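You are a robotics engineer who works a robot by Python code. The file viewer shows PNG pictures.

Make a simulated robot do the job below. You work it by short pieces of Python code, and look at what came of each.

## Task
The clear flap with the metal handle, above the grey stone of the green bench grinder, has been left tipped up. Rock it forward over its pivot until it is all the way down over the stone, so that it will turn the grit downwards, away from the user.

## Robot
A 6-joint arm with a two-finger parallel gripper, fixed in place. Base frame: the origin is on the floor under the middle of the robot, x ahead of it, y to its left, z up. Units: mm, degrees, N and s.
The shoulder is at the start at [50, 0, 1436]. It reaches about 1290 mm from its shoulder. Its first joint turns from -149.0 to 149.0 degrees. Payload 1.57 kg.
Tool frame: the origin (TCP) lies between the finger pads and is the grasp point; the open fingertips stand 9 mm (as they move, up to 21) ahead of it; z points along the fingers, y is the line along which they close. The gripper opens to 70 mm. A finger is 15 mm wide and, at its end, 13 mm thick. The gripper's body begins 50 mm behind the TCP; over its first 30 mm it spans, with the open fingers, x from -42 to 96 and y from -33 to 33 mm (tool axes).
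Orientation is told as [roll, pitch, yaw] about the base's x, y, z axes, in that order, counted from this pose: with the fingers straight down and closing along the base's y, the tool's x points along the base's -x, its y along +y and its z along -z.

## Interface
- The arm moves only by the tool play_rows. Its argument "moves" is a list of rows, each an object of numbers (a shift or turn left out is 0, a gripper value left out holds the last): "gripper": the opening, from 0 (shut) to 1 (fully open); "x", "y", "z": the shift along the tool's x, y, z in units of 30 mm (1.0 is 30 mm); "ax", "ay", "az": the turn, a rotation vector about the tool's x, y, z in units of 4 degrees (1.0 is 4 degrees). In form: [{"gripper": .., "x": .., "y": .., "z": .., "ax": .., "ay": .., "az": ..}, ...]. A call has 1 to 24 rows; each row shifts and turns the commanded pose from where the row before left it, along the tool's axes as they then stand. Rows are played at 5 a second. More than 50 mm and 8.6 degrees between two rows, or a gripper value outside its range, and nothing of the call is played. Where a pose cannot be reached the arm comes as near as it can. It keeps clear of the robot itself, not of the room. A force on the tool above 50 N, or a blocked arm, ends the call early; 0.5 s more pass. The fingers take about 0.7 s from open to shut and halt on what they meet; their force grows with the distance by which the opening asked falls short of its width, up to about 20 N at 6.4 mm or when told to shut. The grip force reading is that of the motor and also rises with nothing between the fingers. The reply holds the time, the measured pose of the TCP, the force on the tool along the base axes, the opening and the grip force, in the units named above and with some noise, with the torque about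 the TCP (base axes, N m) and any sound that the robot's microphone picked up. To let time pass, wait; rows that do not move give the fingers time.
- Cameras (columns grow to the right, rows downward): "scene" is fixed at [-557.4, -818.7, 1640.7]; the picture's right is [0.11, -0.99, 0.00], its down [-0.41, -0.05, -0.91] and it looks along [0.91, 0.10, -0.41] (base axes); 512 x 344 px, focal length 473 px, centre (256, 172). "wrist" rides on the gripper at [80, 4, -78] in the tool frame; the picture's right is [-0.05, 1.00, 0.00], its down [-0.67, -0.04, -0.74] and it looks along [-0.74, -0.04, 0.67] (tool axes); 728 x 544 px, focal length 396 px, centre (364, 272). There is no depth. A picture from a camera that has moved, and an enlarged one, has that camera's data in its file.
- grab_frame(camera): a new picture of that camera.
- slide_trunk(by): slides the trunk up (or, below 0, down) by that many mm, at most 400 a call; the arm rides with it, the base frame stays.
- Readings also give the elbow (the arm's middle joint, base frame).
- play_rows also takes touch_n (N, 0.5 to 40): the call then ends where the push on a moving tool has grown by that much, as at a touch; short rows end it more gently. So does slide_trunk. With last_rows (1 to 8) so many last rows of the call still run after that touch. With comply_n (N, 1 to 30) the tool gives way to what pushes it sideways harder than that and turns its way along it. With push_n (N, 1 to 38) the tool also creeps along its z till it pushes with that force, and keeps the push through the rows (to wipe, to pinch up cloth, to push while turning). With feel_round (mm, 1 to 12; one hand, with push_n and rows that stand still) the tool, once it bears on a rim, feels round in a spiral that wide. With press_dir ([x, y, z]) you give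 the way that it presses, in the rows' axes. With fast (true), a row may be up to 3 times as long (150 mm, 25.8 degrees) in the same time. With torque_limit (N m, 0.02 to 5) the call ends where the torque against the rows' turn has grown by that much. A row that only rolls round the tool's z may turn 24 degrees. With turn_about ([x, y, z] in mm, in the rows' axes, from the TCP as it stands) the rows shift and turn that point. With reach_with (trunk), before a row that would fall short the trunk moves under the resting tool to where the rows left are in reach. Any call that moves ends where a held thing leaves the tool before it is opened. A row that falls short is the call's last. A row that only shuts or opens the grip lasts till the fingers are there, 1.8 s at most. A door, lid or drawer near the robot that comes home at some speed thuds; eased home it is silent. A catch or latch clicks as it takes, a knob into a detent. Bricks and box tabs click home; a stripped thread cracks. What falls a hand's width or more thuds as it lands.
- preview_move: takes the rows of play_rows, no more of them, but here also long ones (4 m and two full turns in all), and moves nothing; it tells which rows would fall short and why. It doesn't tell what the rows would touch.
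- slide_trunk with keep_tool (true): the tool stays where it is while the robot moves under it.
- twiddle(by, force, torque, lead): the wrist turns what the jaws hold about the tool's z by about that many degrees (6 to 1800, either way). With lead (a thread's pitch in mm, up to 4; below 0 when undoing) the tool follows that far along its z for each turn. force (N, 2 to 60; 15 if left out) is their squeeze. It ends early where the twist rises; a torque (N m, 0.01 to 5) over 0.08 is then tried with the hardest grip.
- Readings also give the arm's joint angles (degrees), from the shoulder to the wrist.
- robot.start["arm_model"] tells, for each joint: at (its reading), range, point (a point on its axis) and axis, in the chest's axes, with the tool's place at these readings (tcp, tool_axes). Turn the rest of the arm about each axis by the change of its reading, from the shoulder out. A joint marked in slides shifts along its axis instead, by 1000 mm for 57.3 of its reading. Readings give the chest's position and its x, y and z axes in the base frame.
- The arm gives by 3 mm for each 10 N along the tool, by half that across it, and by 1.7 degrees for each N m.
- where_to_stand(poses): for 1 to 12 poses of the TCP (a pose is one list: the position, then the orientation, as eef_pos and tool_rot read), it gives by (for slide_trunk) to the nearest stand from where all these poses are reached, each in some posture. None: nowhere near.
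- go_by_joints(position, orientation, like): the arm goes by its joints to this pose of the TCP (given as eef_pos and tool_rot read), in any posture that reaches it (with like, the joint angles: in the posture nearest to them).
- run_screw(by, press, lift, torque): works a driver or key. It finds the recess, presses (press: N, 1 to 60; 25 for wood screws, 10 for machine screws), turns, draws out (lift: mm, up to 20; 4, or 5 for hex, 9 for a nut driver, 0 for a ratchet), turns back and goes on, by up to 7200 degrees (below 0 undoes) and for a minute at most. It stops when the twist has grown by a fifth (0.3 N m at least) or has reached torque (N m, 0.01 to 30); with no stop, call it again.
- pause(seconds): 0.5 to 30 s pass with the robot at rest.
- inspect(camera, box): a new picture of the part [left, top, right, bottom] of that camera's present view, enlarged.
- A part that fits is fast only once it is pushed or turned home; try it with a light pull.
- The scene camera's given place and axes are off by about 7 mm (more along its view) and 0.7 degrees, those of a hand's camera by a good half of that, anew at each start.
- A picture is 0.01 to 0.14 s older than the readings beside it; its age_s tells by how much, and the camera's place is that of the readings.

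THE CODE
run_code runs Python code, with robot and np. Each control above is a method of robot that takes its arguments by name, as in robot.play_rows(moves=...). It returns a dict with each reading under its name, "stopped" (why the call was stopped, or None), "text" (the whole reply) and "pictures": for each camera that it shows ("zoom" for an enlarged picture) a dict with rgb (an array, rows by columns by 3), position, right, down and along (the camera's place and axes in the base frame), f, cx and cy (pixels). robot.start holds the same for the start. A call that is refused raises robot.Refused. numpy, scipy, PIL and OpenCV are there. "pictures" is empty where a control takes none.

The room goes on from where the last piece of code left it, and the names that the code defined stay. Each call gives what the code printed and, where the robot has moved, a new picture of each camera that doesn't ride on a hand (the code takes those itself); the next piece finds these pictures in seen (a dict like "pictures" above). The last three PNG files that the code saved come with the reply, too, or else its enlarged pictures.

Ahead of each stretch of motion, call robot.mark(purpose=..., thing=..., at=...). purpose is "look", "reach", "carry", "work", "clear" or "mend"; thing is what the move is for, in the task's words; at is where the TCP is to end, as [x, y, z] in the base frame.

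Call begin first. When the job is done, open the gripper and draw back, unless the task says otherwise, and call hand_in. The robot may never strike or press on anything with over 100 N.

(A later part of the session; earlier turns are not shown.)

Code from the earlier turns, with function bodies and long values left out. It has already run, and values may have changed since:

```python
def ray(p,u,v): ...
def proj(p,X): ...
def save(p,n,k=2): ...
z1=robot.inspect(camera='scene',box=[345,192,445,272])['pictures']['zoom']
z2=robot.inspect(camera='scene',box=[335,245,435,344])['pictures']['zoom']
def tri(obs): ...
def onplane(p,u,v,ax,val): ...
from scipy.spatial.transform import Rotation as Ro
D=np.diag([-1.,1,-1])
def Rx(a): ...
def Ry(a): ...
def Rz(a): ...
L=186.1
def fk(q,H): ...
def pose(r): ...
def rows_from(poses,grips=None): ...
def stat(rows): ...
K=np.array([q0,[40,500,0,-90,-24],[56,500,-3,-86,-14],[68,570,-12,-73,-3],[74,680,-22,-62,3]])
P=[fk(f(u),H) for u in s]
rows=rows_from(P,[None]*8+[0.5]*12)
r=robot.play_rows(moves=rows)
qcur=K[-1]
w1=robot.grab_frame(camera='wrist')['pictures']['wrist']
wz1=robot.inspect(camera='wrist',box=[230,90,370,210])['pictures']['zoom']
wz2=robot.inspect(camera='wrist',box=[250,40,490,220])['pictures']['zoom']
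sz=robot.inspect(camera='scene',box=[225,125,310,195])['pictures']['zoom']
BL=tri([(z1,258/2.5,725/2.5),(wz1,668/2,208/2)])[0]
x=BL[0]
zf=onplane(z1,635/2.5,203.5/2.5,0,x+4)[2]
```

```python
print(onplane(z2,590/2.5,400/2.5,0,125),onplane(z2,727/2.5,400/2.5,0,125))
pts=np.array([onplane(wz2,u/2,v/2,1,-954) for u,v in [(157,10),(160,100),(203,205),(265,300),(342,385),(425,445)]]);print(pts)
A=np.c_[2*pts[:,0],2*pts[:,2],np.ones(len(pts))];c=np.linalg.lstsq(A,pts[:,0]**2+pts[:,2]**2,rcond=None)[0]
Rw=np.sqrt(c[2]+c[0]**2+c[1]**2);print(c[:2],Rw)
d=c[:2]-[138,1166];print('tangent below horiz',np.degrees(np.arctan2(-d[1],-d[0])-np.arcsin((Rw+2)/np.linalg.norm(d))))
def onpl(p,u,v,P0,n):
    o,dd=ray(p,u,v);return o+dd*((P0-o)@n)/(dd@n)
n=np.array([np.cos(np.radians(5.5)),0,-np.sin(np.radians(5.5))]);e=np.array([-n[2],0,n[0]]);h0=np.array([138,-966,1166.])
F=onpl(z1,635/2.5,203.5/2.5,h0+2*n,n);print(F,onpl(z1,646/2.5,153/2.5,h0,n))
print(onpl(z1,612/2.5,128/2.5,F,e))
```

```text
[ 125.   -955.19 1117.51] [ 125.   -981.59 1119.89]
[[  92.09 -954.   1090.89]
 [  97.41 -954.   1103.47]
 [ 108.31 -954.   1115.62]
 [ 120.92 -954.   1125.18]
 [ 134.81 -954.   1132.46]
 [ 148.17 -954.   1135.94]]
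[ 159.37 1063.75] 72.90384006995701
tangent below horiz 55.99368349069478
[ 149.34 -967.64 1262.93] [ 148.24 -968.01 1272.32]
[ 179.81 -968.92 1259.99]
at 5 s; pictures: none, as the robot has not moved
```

```python
def Rtool(al):
    a=np.radians(al); z=np.array([-np.sin(a),0,-np.cos(a)]); x=np.array([0,1.,0]); return np.c_[x,np.cross(z,x),z]
def ik(p,R):
    W=p-L*R[:,2]; d=W-[50.3,0.5,0]; a=-np.degrees(np.arctan2(d[1],d[0])); rr=np.hypot(d[0],d[1])
    M=Rz(a)@R; z=M[:,2]
    pi=-np.degrees(np.arccos(z[0])); ro=np.degrees(np.arctan2(z[1],-z[2]))
    N_=(Rx(ro)@Ry(-(pi+90))@D).T@M
    return np.array([a,rr,ro,pi,np.degrees(np.arctan2(N_[1,0],N_[0,0]))]),W[2]
bar=np.array([179,-968,1258.])
robot.mark(purpose='reach',thing='metal handle of the clear flap',at=[218,-968,1261])
r=robot.slide_trunk(by=-121); print(r['text'])
H=r['chest position'][2]+0.5
al=np.degrees(np.arccos((H-1261)/L)); pg=np.array([218,-968,1261.]); qg,Hg=ik(pg,Rtool(al)); print(al,qg,Hg)
N=13
t=np.linspace(0,1,N+1); s=0.3*t+0.7*(3*t**2-2*t**3)
Q=[]
for u in s:
    ul=1-(1-u)**1.5
    q=qcur+(qg-qcur)*ul; q[1]=qcur[1]+(qg[1]-qcur[1])*u; Q.append(q)
P=[fk(q,H) for q in Q]; print(np.array([p for p,_ in P]))
rows=rows_from(P); print(stat(rows)); print(robot.preview_move(moves=rows)['text'])
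w2=robot.grab_frame(camera='wrist')['pictures']['wrist']; save(w2,'a.png',2)
```

```text
time: 6.6
eef_pos: [201.8, -754.1, 1161.9]
tool_rot: [-23.2, -27.0, -65.8]
wrist_force: [0.1, -0.3, -0.1]
ft_torque: [0.02, 0.06, -0.02]
width: 34.7
gripper_force: 0.2
joint angles: [74.1, 0.0, 5.7, 5.7, -22.0, -61.9, 3.0]
elbow: [209.2, -554.8, 1313.6]
trunk travel left (down, up): [-810.0, 160.0]
chest position: [-0.3, -0.3, 1315.3]
chest axes: [[1.0, 0.0, 0.0002], [0.0, 1.0, 0.0], [-0.0002, 0.0, 1.0]]
72.8745203320196 [  70.36 1028.3   -71.88 -108.73    6.  ] 1315.8
[[ 202.65 -754.11 1163.45]
 [ 198.6  -760.83 1163.16]
 [ 192.4  -771.59 1164.13]
 [ 185.19 -785.64 1167.81]
 [ 178.51 -802.26 1175.15]
 [ 173.99 -820.78 1186.12]
 [ 172.84 -840.64 1199.79]
 [ 175.51 -861.35 1214.56]
 [ 181.53 -882.47 1228.75]
 [ 189.78 -903.48 1240.96]
 [ 198.8  -923.71 1250.34]
 [ 207.2  -942.17 1256.6 ]
 [ 213.85 -957.51 1259.95]
 [ 218.   -968.   1261.  ]]
(np.float64(26.142224936891907), np.float64(8.003869850972466))
every row is in reach
a.png {'position': array([ 190.2, -646.3, 1189.3]), 'right': array([ 0.93,  0.17, -0.33]), 'down': array([ 0.35, -0.14,  0.93]), 'along': array([ 0.11, -0.98, -0.19]), 'f': 395.9, 'cx': 364.0, 'cy': 272.0, 'age_s': 0.045} (544, 728, 3)
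at 7 s; pictures: scene, a.png
```

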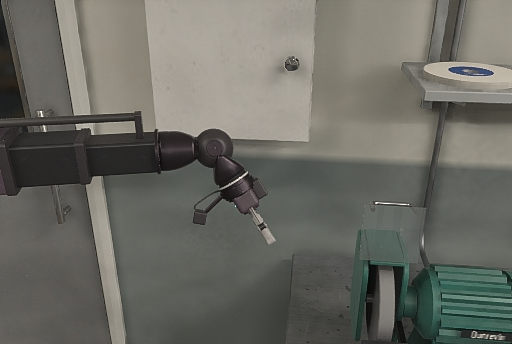

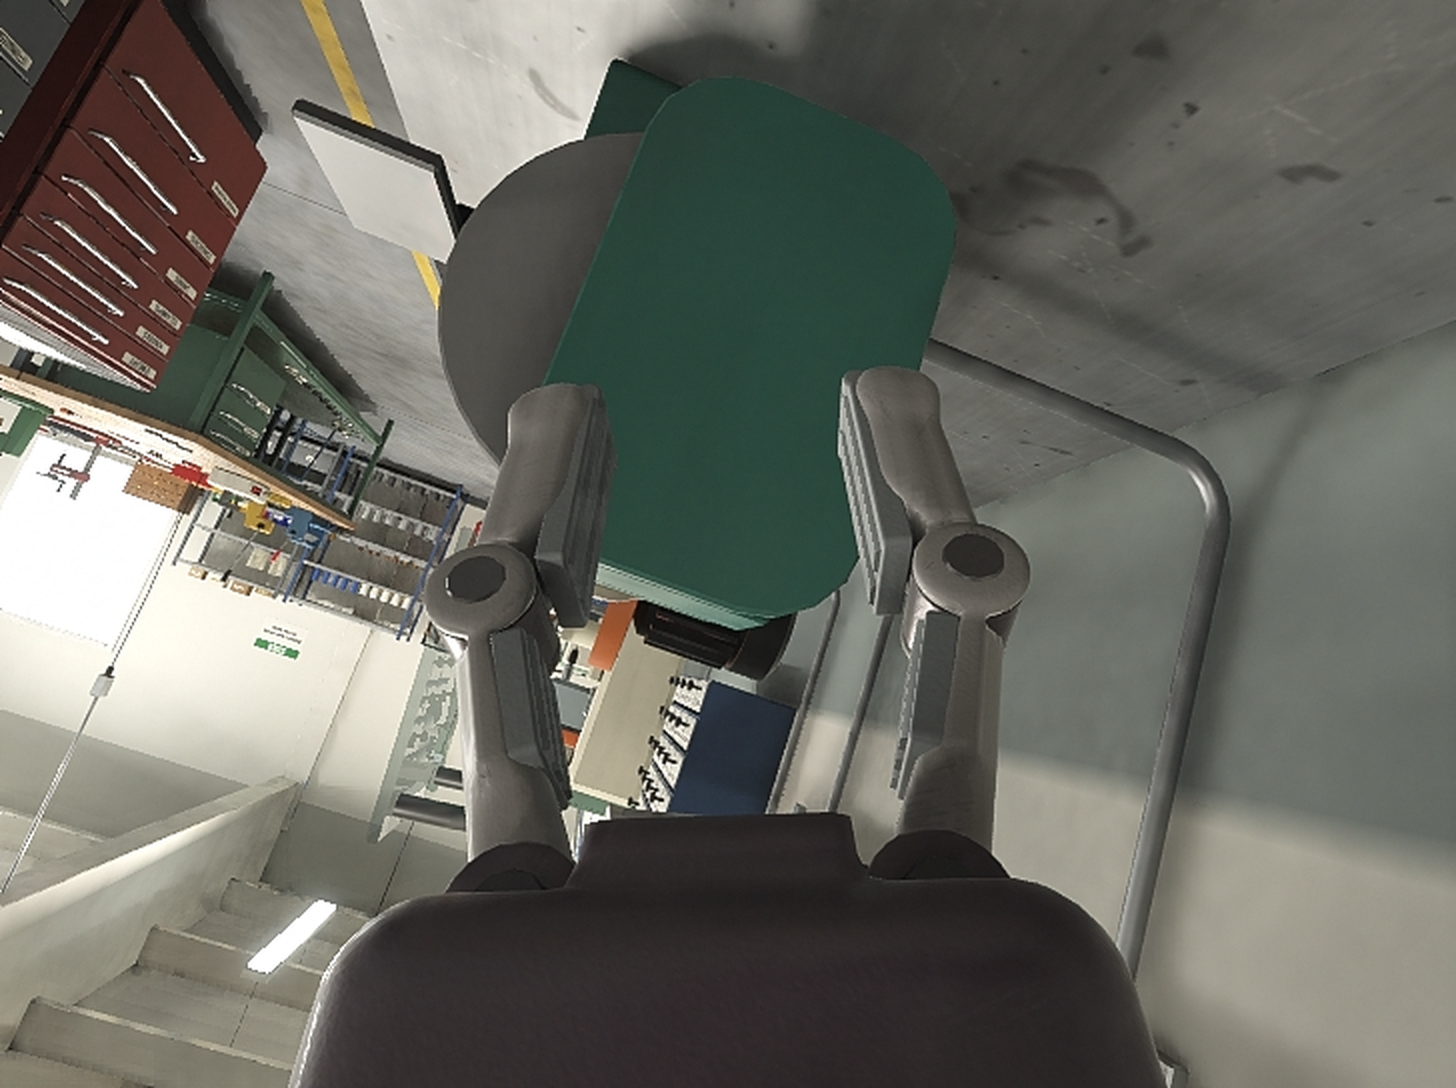

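```python
wz3=robot.inspect(camera='wrist',box=[165,360,265,435])['pictures']['zoom']; save(wz3,'a.png',2)
print('footL',tri([(z1,404/2.5,190/2.5),(w2,394/2,803/2)]))
print('footR',tri([(z1,866/2.5,217/2.5),(w2,435/2,774/2)]))
print('TL',tri([(z1,315/2.5,135/2.5),(w2,367/2,838/2)]))
print(onplane(w2,394/2,803/2,1,-933),onplane(w2,464/2,818/2,1,-933),onplane(w2,435/2,774/2,1,-1002))
p0,R0=fk(qcur,H); Rg=Rtool(al); rv=Ro.from_matrix(R0.T@Rg).as_rotvec()
P=[]
for u in s:
    ul=1-(1-u)**1.5
    R=R0@Ro.from_rotvec(rv*ul).as_matrix()
    P.append((np.array([p0[0]+(pg[0]-p0[0])*u+11*np.sin(np.pi*u),p0[1]+(pg[1]-p0[1])*u,H+L*R[2,2]]),R))
print(np.array([np.r_[p,p+21*R[:,2],ik(p,R)[0]] for p,R in P]))
rows=rows_from(P); print(stat(rows)); print(robot.preview_move(moves=rows)['text'])
```

```text
a.png {'position': array([ 190.2, -646.3, 1189.3]), 'right': array([ 0.93,  0.17, -0.33]), 'down': array([ 0.35, -0.14,  0.93]), 'along': array([ 0.11, -0.98, -0.19]), 'f': 2871.7, 'cx': 1444.7, 'cy': -638.3, 'age_s': 0.045} (544, 728, 3)
footL (array([ 148.17, -933.57, 1258.49]), [array([ 1.1, 12. ]), array([0.7, 7.2])])
footR (array([  148.43, -1002.89,  1258.22]), [array([ 1. , 11.6]), array([0.7, 5.4])])
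TL (array([ 146.84, -919.27, 1267.69]), [array([ 1.6, 12.6]), array([0.6, 8.2])])
[ 146.09 -933.   1254.18] [ 169.16 -933.   1251.94] [  146.42 -1002.    1254.12]
[[ 202.65 -754.11 1163.45  198.69 -765.5  1146.26   74.    680.    -22.
   -62.      3.  ]
 [ 204.38 -761.57 1164.08  199.25 -772.59 1146.96   73.28  693.72  -25.3
   -64.39    4.87]
 [ 207.13 -773.52 1166.18  200.19 -783.9  1149.29   72.24  716.18  -30.08
   -68.3     7.3 ]
 [ 210.58 -789.16 1170.71  201.43 -798.61 1154.34   71.13  746.04  -35.58
   -73.45    9.57]
 [ 214.28 -807.65 1178.29  202.79 -815.92 1162.77   70.12  781.47  -41.25
   -79.38   11.21]
 [ 217.71 -828.2  1188.84  203.99 -835.1  1174.52   69.37  820.15  -46.82
   -85.56   11.98]
 [ 220.38 -849.97 1201.65  204.72 -855.42 1188.77   68.94  859.59  -52.15
   -91.48   11.92]
 [ 221.97 -872.14 1215.49  204.75 -876.18 1204.17   68.82  897.53  -57.13
   -96.73   11.18]
 [ 222.43 -893.91 1228.96  204.06 -896.67 1219.17   68.95  932.22  -61.61
  -101.06   10.03]
 [ 221.94 -914.45 1240.82  202.8  -916.15 1232.35   69.23  962.47  -65.42
  -104.35    8.75]
 [ 220.9  -932.95 1250.13  201.27 -933.85 1242.72   69.58  987.55  -68.39
  -106.62    7.58]
 [ 219.7  -948.59 1256.47  199.8  -948.96 1249.78   69.92 1007.03  -70.42
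  -107.99    6.71]
 [ 218.67 -960.54 1259.92  198.64 -960.63 1253.61   70.19 1020.66  -71.53
  -108.62    6.19]
 [ 218.   -968.   1261.    197.93 -968.   1254.82   70.36 1028.3   -71.88
  -108.73    6.  ]]
(np.float64(26.189897241608556), np.float64(7.86971254092585))
every row is in reach
at 7 s; pictures: scene, a.png
```

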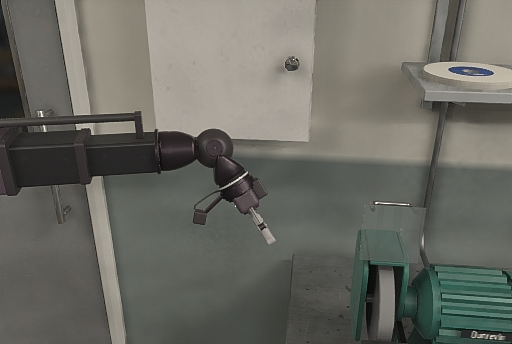

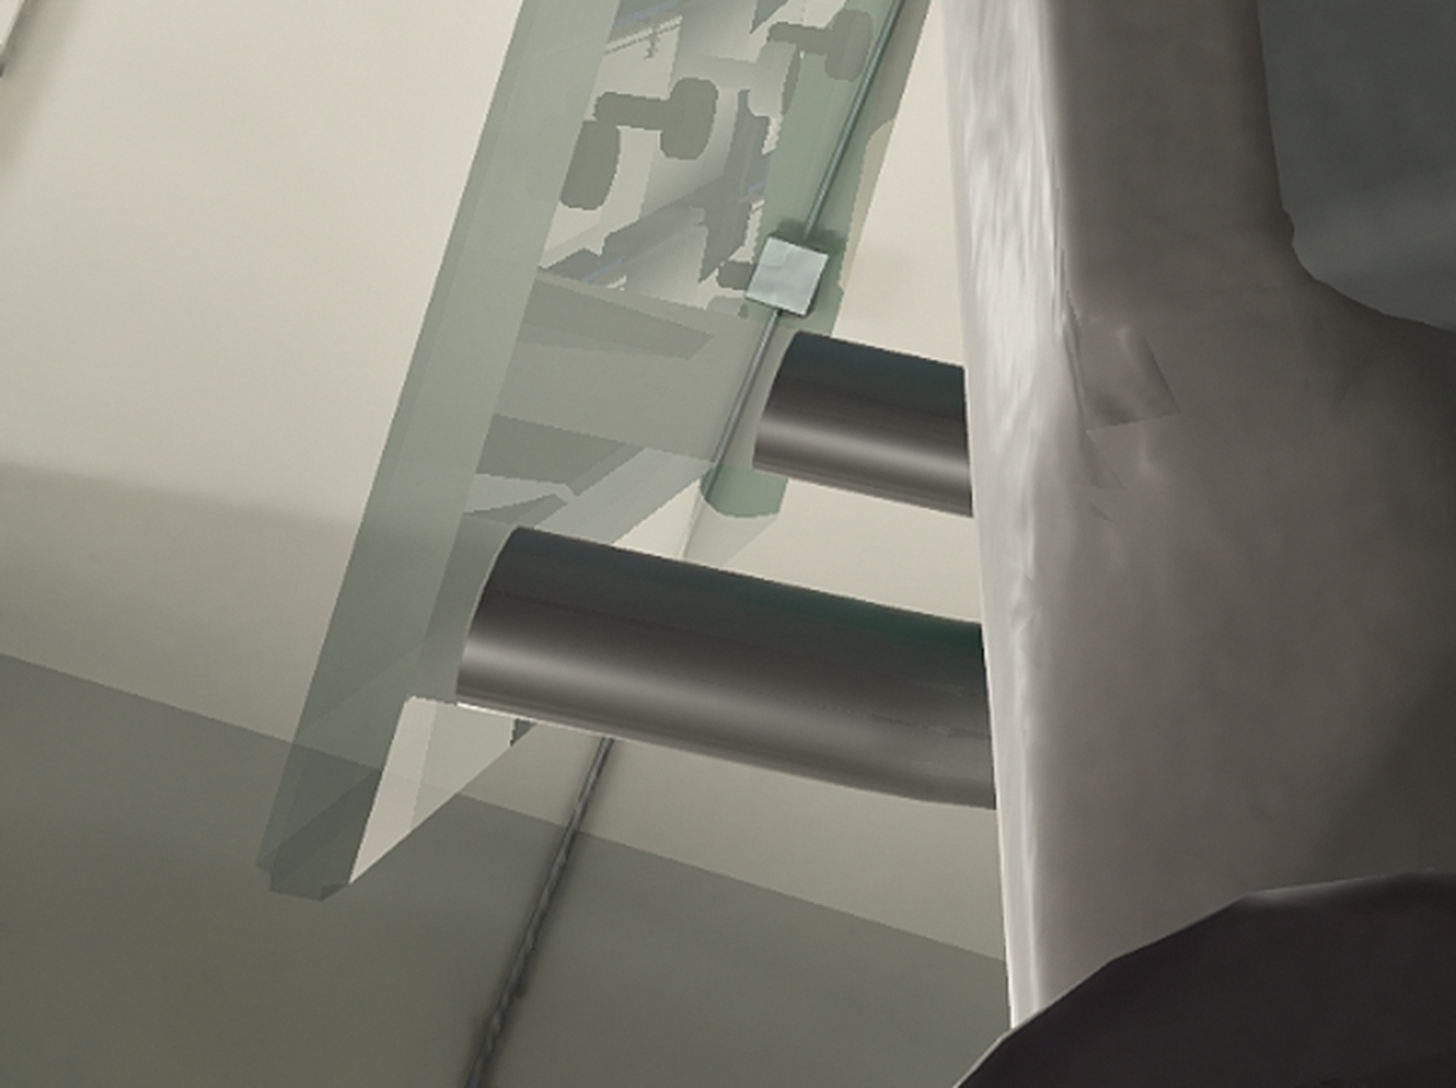

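```python
pg=np.array([216,-969.5,1256.]); al=np.degrees(np.arccos((H-pg[2])/L))
Rg=Rtool(al); rv=Ro.from_matrix(R0.T@Rg).as_rotvec()
P=[]
for u in s:
    ul=1-(1-u)**1.5
    R=R0@Ro.from_rotvec(rv*ul).as_matrix()
    P.append((np.array([p0[0]+(pg[0]-p0[0])*u+11*np.sin(np.pi*u),p0[1]+(pg[1]-p0[1])*u,H+L*R[2,2]]),R))
rows=rows_from(P); print(stat(rows))
robot.mark(purpose='reach',thing='metal handle of the clear flap',at=[float(v) for v in pg])
r=robot.play_rows(moves=rows); print(r['text']); cur=P[-1]; print(cur, pose(r))
w3=robot.grab_frame(camera='wrist')['pictures']['wrist']; save(w3,'a.png',2)
sz3=robot.inspect(camera='scene',box=[335,165,445,275])['pictures']['zoom']; save(sz3,'b.png',3)
print(proj(sz3,r['eef_pos'])*3,proj(w3,r['eef_pos'])*2)
```

```text
(np.float64(25.963091749268674), np.float64(7.709756987022777))
time: 9.6
eef_pos: [214.4, -970.8, 1254.9]
tool_rot: [-71.2, 0.0, -90.0]
wrist_force: [-0.1, -0.2, 0.9]
ft_torque: [0.03, -0.05, 0.01]
width: 34.7
gripper_force: 0.0
joint angles: [70.6, 0.0, 15.7, 15.7, -70.1, -108.3, 6.5]
elbow: [356.2, -876.6, 1312.9]
joints allow a turn about the tool's z of: [160.0, -170.0]
trunk travel left (down, up): [-810.0, 160.0]
chest position: [-0.2, -0.3, 1315.7]
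chest axes: [[1.0, 0.0, 0.0002], [0.0, 1.0, 0.0], [-0.0002, 0.0, 1.0]]
(array([ 216. , -969.5, 1256. ]), array([[ 0.  ,  0.32, -0.95],
       [ 1.  ,  0.  ,  0.  ],
       [ 0.  , -0.95, -0.32]])) (array([ 214.4, -970.8, 1254.9]), array([[-0.  ,  0.32, -0.95],
       [ 1.  , -0.  , -0.  ],
       [-0.  , -0.95, -0.32]]))
a.png {'position': array([ 289.9, -889.1, 1276.5]), 'right': array([ 0.32, -0.05, -0.95]), 'down': array([ 0.69, -0.67,  0.27]), 'along': array([-0.64, -0.74, -0.18]), 'f': 395.9, 'cx': 364.0, 'cy': 272.0, 'age_s': 0.045} (544, 728, 3)
b.png {'position': array([-557.4, -818.7, 1640.7]), 'right': array([ 0.11, -0.99,  0.  ]), 'down': array([-0.41, -0.05, -0.91]), 'along': array([ 0.91,  0.1 , -0.41]), 'f': 1477.8, 'cx': -163.1, 'cy': 21.9, 'age_s': 0.028} (344, 512, 3)
[770.57 303.88] [731.67 516.95]
at 10 s; pictures: scene, a.png, b.png
```

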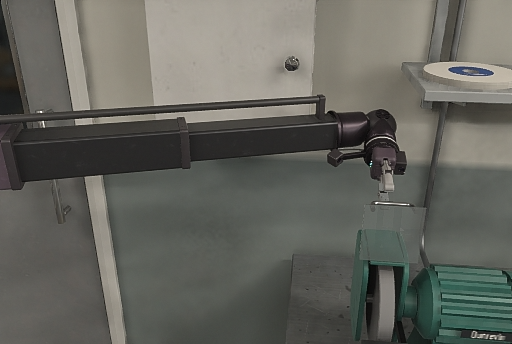

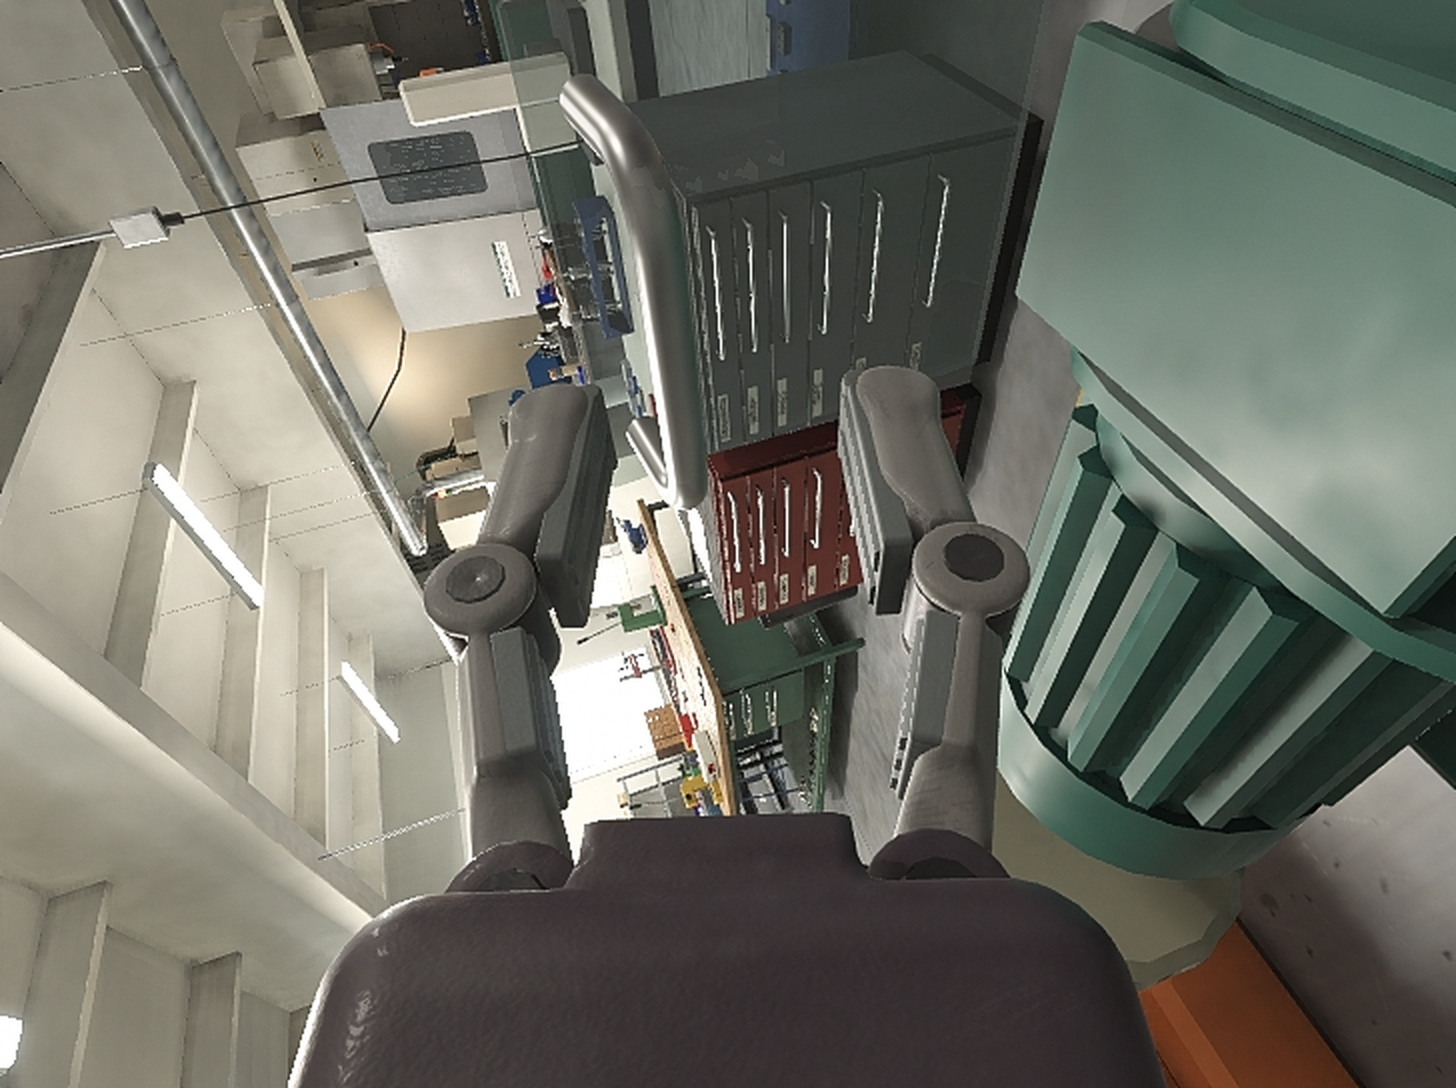

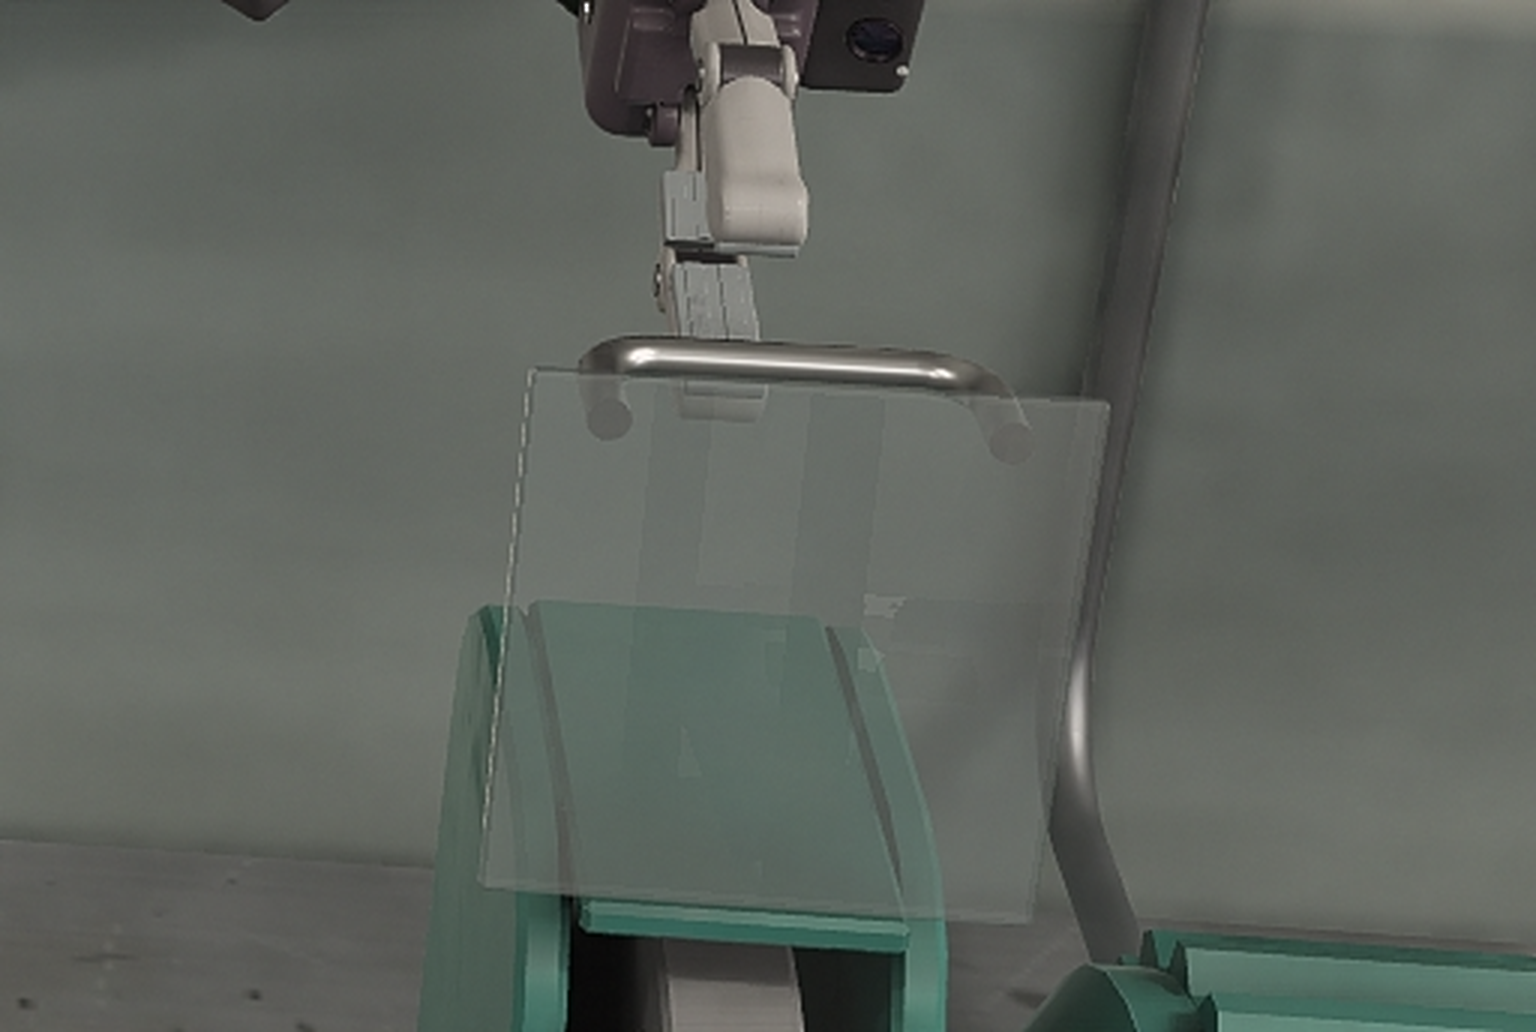

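```python
from scipy.optimize import least_squares
r3=r
obs={
'footL':[('s',z1,404/2.5,190/2.5),('w',wz3,490/2,615/2),('w',w3,580/2,95/2)],
'footR':[('s',z1,866/2.5,217/2.5),('w',wz3,778/2,400/2),('w',w3,642/2,433/2)],
'rFL':[('s',z1,382/2.5,743/2.5),('w',wz1,761/2,311/2),('w',w3,1080/2,32/2)],
'rFR':[('s',z1,742/2.5,767/2.5),('w',wz1,750/2,595/2),('w',w3,1018/2,295/2)],
'rBR':[('s',z1,645/2.5,418/2.5),('w',wz2,960/2,948/2),('w',w3,1390/2,613/2)],
'rBL':[('s',z1,322/2.5,398/2.5),('w',wz2,1075/2,810/2)],
'fBL':[('s',z1,260/2.5,726/2.5),('w',wz1,668/2,208/2)],
'fBR':[('s',z1,888/2.5,770/2.5),('w',wz1,675/2,700/2)],
'fTL':[('s',z1,317/2.5,137/2.5),('w',wz3,265/2,880/2)],
}
names=list(obs)
def corr(p,c):
    M=np.c_[p['right'],p['down'],p['along']]; M2=M@Ro.from_rotvec(c[:3],degrees=True).as_matrix()
    q=dict(p); q['position']=p['position']+M@c[3:6]; q['right'],q['down'],q['along']=M2.T; return q
pt,Rt=pose(r3)
def res(x):
    cs,cw=x[:6],x[6:12]; tz=x[12]; out=list(cs/np.array([.5,.5,.5,5,5,8]))+list(cw/np.array([.3,.3,.3,2.5,2.5,3]))+[(tz-20)/1]
    for i,nm in enumerate(names):
        X=x[13+3*i:16+3*i]
        for k,p,u,v in obs[nm]:
            q=corr(p,cs if k=='s' else cw); dist=(X-q['position'])@q['along']
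            out+=list((proj(q,X)-[u,v])/p['f']*dist/0.7)
    for T,u,v in [((0,-17.35,tz),757/3,254/3),((0,17.35,tz),725/3,388/3)]:
        q=corr(sz3,cs);X=pt+Rt@np.array(T); out+=list((proj(q,X)-[u,v])/q['f']*830/1.0)
    for T,u,v in [((7.5,-17.35,tz),600,388),((-7.5,-17.35,tz),617,458),((7.5,17.35,tz),845,373),((-7.5,17.35,tz),838,447)]:
        q=corr(w3,cw);X=pt+Rt@np.array(T); out+=list((proj(q,X)-[u/2,v/2])/q['f']*125/0.8)
    return np.array(out)
x0=np.r_[np.zeros(12),20,np.concatenate([tri([o[1:] for o in obs[n_]])[0] for n_ in names])]
sol=least_squares(res,x0); x=sol.x; cs,cw=x[:6],x[6:12]; print(cs,cw,x[12],np.abs(sol.fun).max(),sol.cost)
PT={nm:x[13+3*i:16+3*i] for i,nm in enumerate(names)}
for k_,v_ in PT.items(): print(k_,v_)
# bar line parallel to y
def line_xz(obsl):
    A=[];b=[]
    for p,u,v in obsl:
        o,d=ray(p,u,v); nn=np.array([-d[2],d[0]]);nn/=np.linalg.norm(nn);A.append(nn);b.append(nn@o[[0,2]])
    return np.linalg.lstsq(np.array(A),np.array(b),rcond=None)[0]
print('bar',line_xz([(corr(z1,cs),612/2.5,128/2.5),(corr(w3,cw),667/2,330/2)]))
for u,v in [(663,215),(443,925),(712,222),(503,925),(690,208)]: print(onplane(corr(wz1,cw),u/2,v/2,1,PT['fBL'][1]))
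```

```text
[-0.51  0.21  0.17  3.94  1.41  0.82] [ 0.23 -0.33  0.32  1.58  1.92  4.57] 18.736925708831063 1.5247872163375373 10.184172261469483
footL [ 146.81 -939.48 1254.62]
footR [  146.7  -1009.73  1254.47]
rFL [ 142.29 -945.81 1155.71]
rFR [  141.94 -1002.61  1155.65]
rBR [  248.31 -1003.23  1154.91]
rBL [ 249.01 -946.77 1155.18]
fBL [ 136.19 -925.41 1161.45]
fBR [  135.69 -1023.4   1161.02]
fTL [ 144.61 -925.59 1264.33]
bar [ 176.17 1251.77]
[ 136.04 -925.41 1162.22]
[ 141.68 -925.41 1224.78]
[ 139.82 -925.41 1161.16]
[ 145.88 -925.41 1223.04]
[ 137.79 -925.41 1160.75]
at 10 s; pictures: none, as the robot has not moved
```

```python
off=np.array([-1,-1,-0.7])
piv=np.array([138,-974,1160.8])-off; bar=np.array([176.5,-974,1251.8])-off
G=6.0
def hand_at(b):
    a=np.degrees(np.arccos(min(1,(H-b[2])/(L+G)))); R=Rtool(a); return b-G*R[:,2],R
b0=cur[0]+G*cur[1][:,2]
P=[cur]+[hand_at(b0+(bar-b0)*u) for u in [0.25,0.6,0.87,1]]
rows=rows_from(P,[0.3,None,None,None])+[{'gripper':0.0}]
print(stat(rows))
robot.mark(purpose='reach',thing='metal handle of the clear flap',at=[float(v) for v in P[-1][0]])
r=robot.play_rows(moves=rows); print(r['text']); cur=P[-1]; print(cur[0])
w4=robot.grab_frame(camera='wrist')['pictures']['wrist']; save(w4,'a.png',2)
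sz4=robot.inspect(camera='scene',box=[335,165,445,275])['pictures']['zoom']; save(sz4,'b.png',3)
```

```text
Traceback (most recent call last):
  File "code14", line 10, in <module>
    print(stat(rows))
          ~~~~^^^^^^
  File "code5", line 23, in stat
    def stat(rows): return max(30*np.linalg.norm([r['x'],r['y'],r['z']]) for r in rows),max(4*np.linalg.norm([r['ax'],r['ay'],r['az']]) for r in rows)
                           ~~~^^^^^^^^^^^^^^^^^^^^^^^^^^^^^^^^^^^^^^^^^^^^^^^^^^^^^^^^^
  File "code5", line 23, in <genexpr>
    def stat(rows): return max(30*np.linalg.norm([r['x'],r['y'],r['z']]) for r in rows),max(4*np.linalg.norm([r['ax'],r['ay'],r['az']]) for r in rows)
                                                  ~^^^^^
KeyError: 'x'
at 10 s; pictures: none, as the robot has not moved
```

```python
robot.mark(purpose='reach',thing='metal handle of the clear flap',at=[float(v) for v in P[-1][0]])
r=robot.play_rows(moves=rows); print(r['text']); cur=P[-1]; print(cur[0])
w4=robot.grab_frame(camera='wrist')['pictures']['wrist']; save(w4,'a.png',2)
sz4=robot.inspect(camera='scene',box=[335,165,445,275])['pictures']['zoom']; save(sz4,'b.png',3)
```

```text
time: 11.4
eef_pos: [181.8, -974.4, 1254.8]
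tool_rot: [-70.7, 0.1, -90.0]
wrist_force: [-0.4, -0.3, 1.7]
ft_torque: [-0.08, 0.04, 0.02]
width: 7.4
gripper_force: 20.2
joint angles: [72.4, 0.0, 15.5, 15.5, -69.8, -106.6, 6.0]
elbow: [329.2, -878.8, 1317.3]
joints allow a turn about the tool's z of: [160.0, -170.0]
trunk travel left (down, up): [-810.0, 160.0]
chest position: [-0.3, -0.3, 1315.7]
chest axes: [[1.0, 0.0, 0.0002], [0.0, 1.0, 0.0], [-0.0002, 0.0, 1.0]]
[ 183.16 -973.   1254.48]
a.png {'position': array([ 258.4, -893.2, 1276.2]), 'right': array([ 0.33, -0.05, -0.94]), 'down': array([ 0.69, -0.67,  0.28]), 'along': array([-0.64, -0.74, -0.18]), 'f': 395.9, 'cx': 364.0, 'cy': 272.0, 'age_s': 0.029} (544, 728, 3)
b.png {'position': array([-557.4, -818.7, 1640.7]), 'right': array([ 0.11, -0.99,  0.  ]), 'down': array([-0.41, -0.05, -0.91]), 'along': array([ 0.91,  0.1 , -0.41]), 'f': 1477.8, 'cx': -163.1, 'cy': 21.9, 'age_s': 0.045} (344, 512, 3)
at 11 s; pictures: scene, a.png, b.png
```

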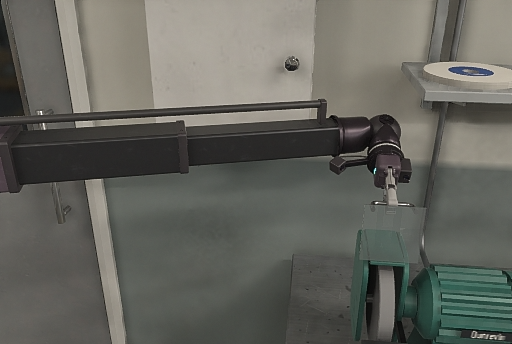

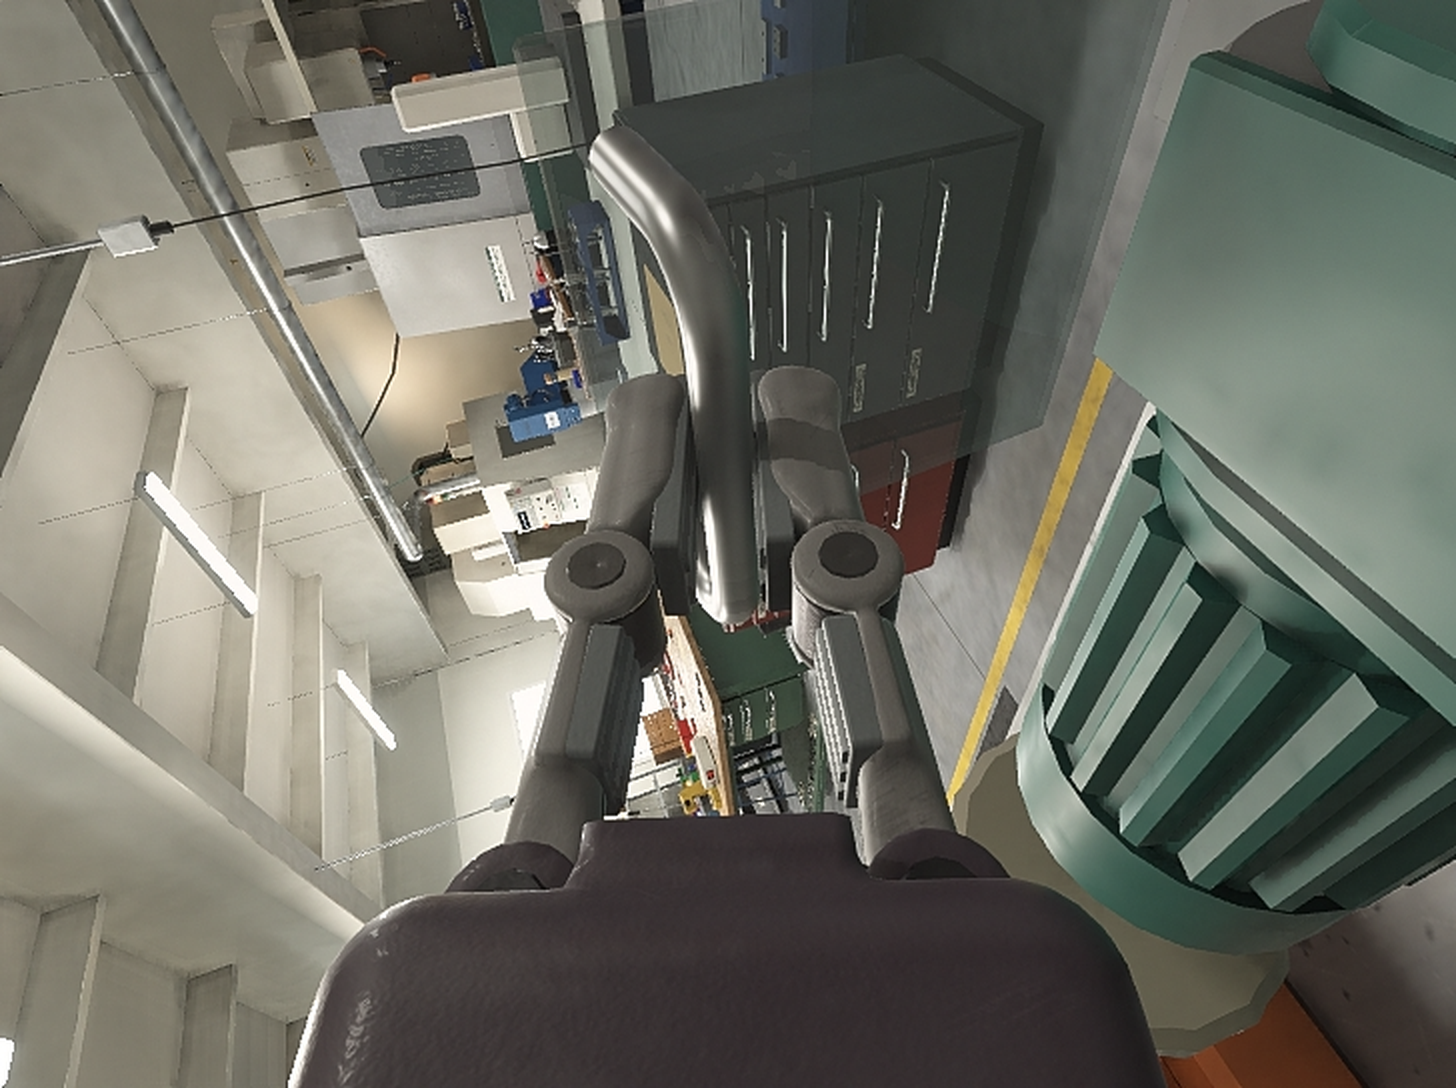

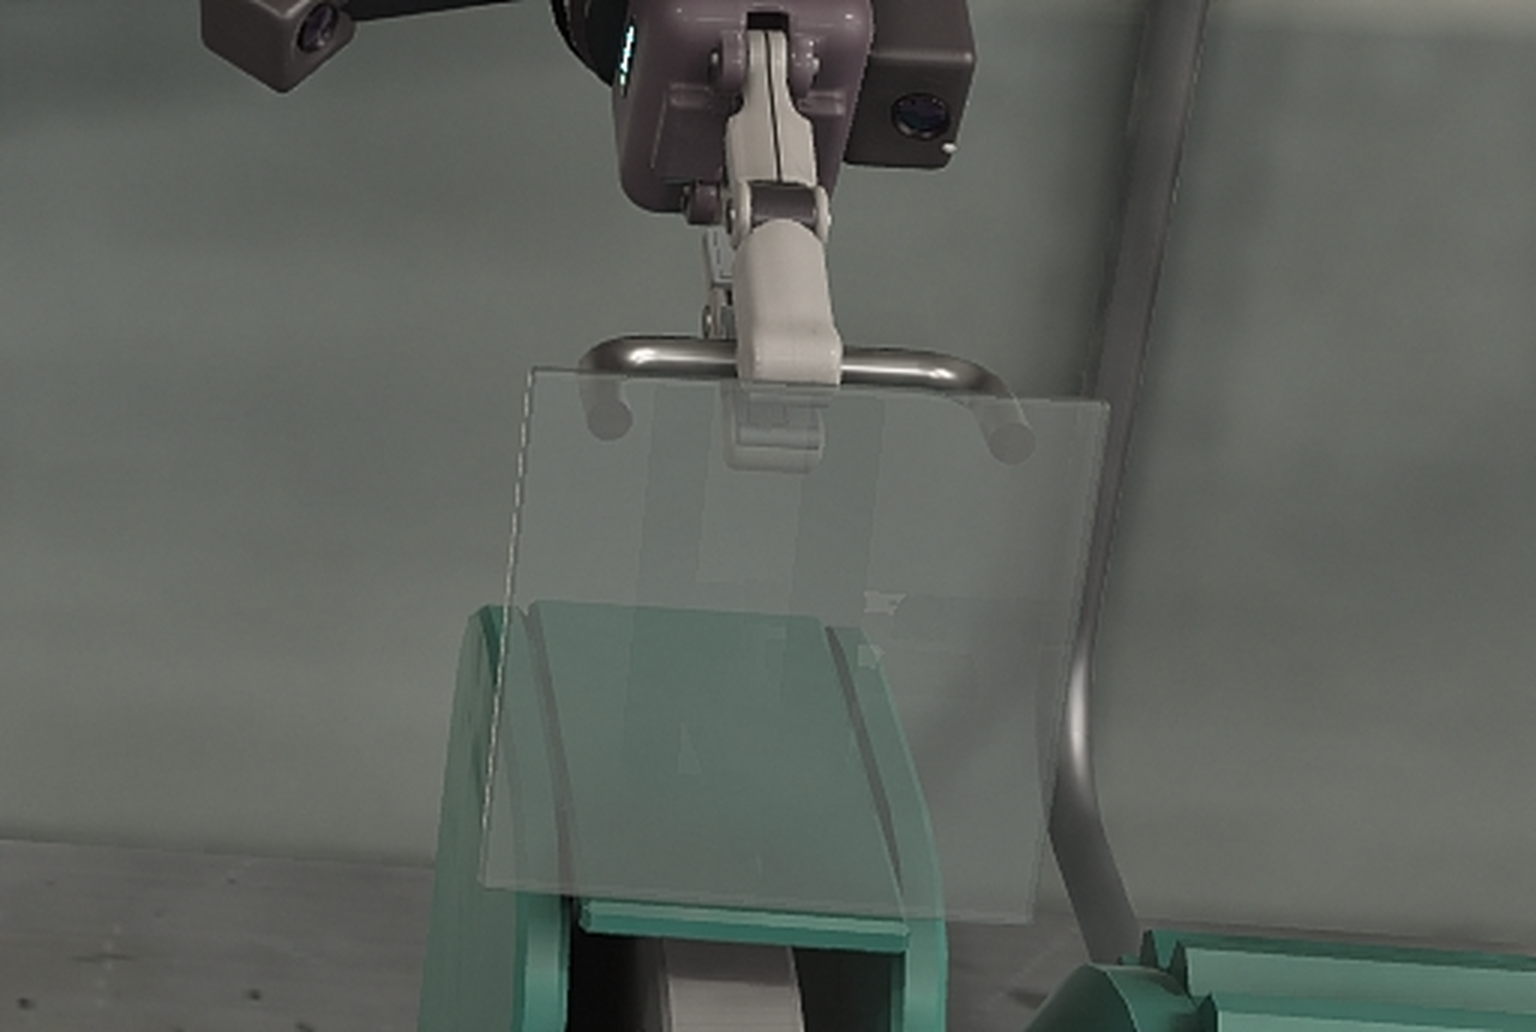

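```python
def bar_at(th): return piv+Ry(-th)@(bar-piv)
ths=[0,2,5]+list(np.arange(9,70,4.0))
P=[hand_at(bar_at(t_)) for t_ in ths]; print(bar_at(ths[-1]),ths[-1])
rows=rows_from(P); print(stat(rows)); pv=robot.preview_move(moves=rows)['text']; print(pv)
assert 'every row' in pv and bar_at(ths[-1])[0]<100
robot.mark(purpose='work',thing='clear flap',at=[float(v) for v in P[-1][0]])
r=robot.play_rows(moves=rows,touch_n=15); print(r['text']); print(P[-1][0])
w5=robot.grab_frame(camera='wrist')['pictures']['wrist']; save(w5,'a.png',2)
sz5=robot.inspect(camera='scene',box=[335,175,455,295])['pictures']['zoom']; save(sz5,'b.png',3)
```

```text
[  67.84 -973.   1230.05] 69.0
(np.float64(6.901823953596634), np.float64(1.5880232601624118))
every row is in reach
time: 15.3
eef_pos: [108.5, -973.1, 1256.3]
tool_rot: [-71.8, 0.0, -90.0]
wrist_force: [-6.1, 0.7, 7.8]
ft_torque: [0.07, 0.06, 0.03]
width: 7.2
gripper_force: 19.7
joint angles: [76.4, 0.0, 15.0, 15.0, -71.3, -102.9, 4.2]
elbow: [261.9, -876.8, 1316.1]
joints allow a turn about the tool's z of: [160.0, -170.0]
trunk travel left (down, up): [-809.0, 161.0]
chest position: [-0.6, 0.5, 1313.4]
chest axes: [[1.0, 0.0, 0.0009], [0.0, 1.0, -0.0008], [-0.0009, 0.0008, 1.0]]
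stopped in row 13: the force on the tool changed by as much as was asked; the commanded pose now lies on the row's line, as far along as the tool got
[  73.21 -973.   1232.73]
a.png {'position': array([ 183.2, -893. , 1278.5]), 'right': array([ 0.31, -0.05, -0.95]), 'down': array([ 0.7 , -0.66,  0.27]), 'along': array([-0.64, -0.75, -0.17]), 'f': 395.9, 'cx': 364.0, 'cy': 272.0, 'age_s': 0.034} (544, 728, 3)
b.png {'position': array([-557.4, -818.7, 1640.7]), 'right': array([ 0.11, -0.99,  0.  ]), 'down': array([-0.41, -0.05, -0.91]), 'along': array([ 0.91,  0.1 , -0.41]), 'f': 1354.7, 'cx': -142.5, 'cy': -8.6, 'age_s': 0.049} (344, 512, 3)
at 15 s; pictures: scene, a.png, b.png
```

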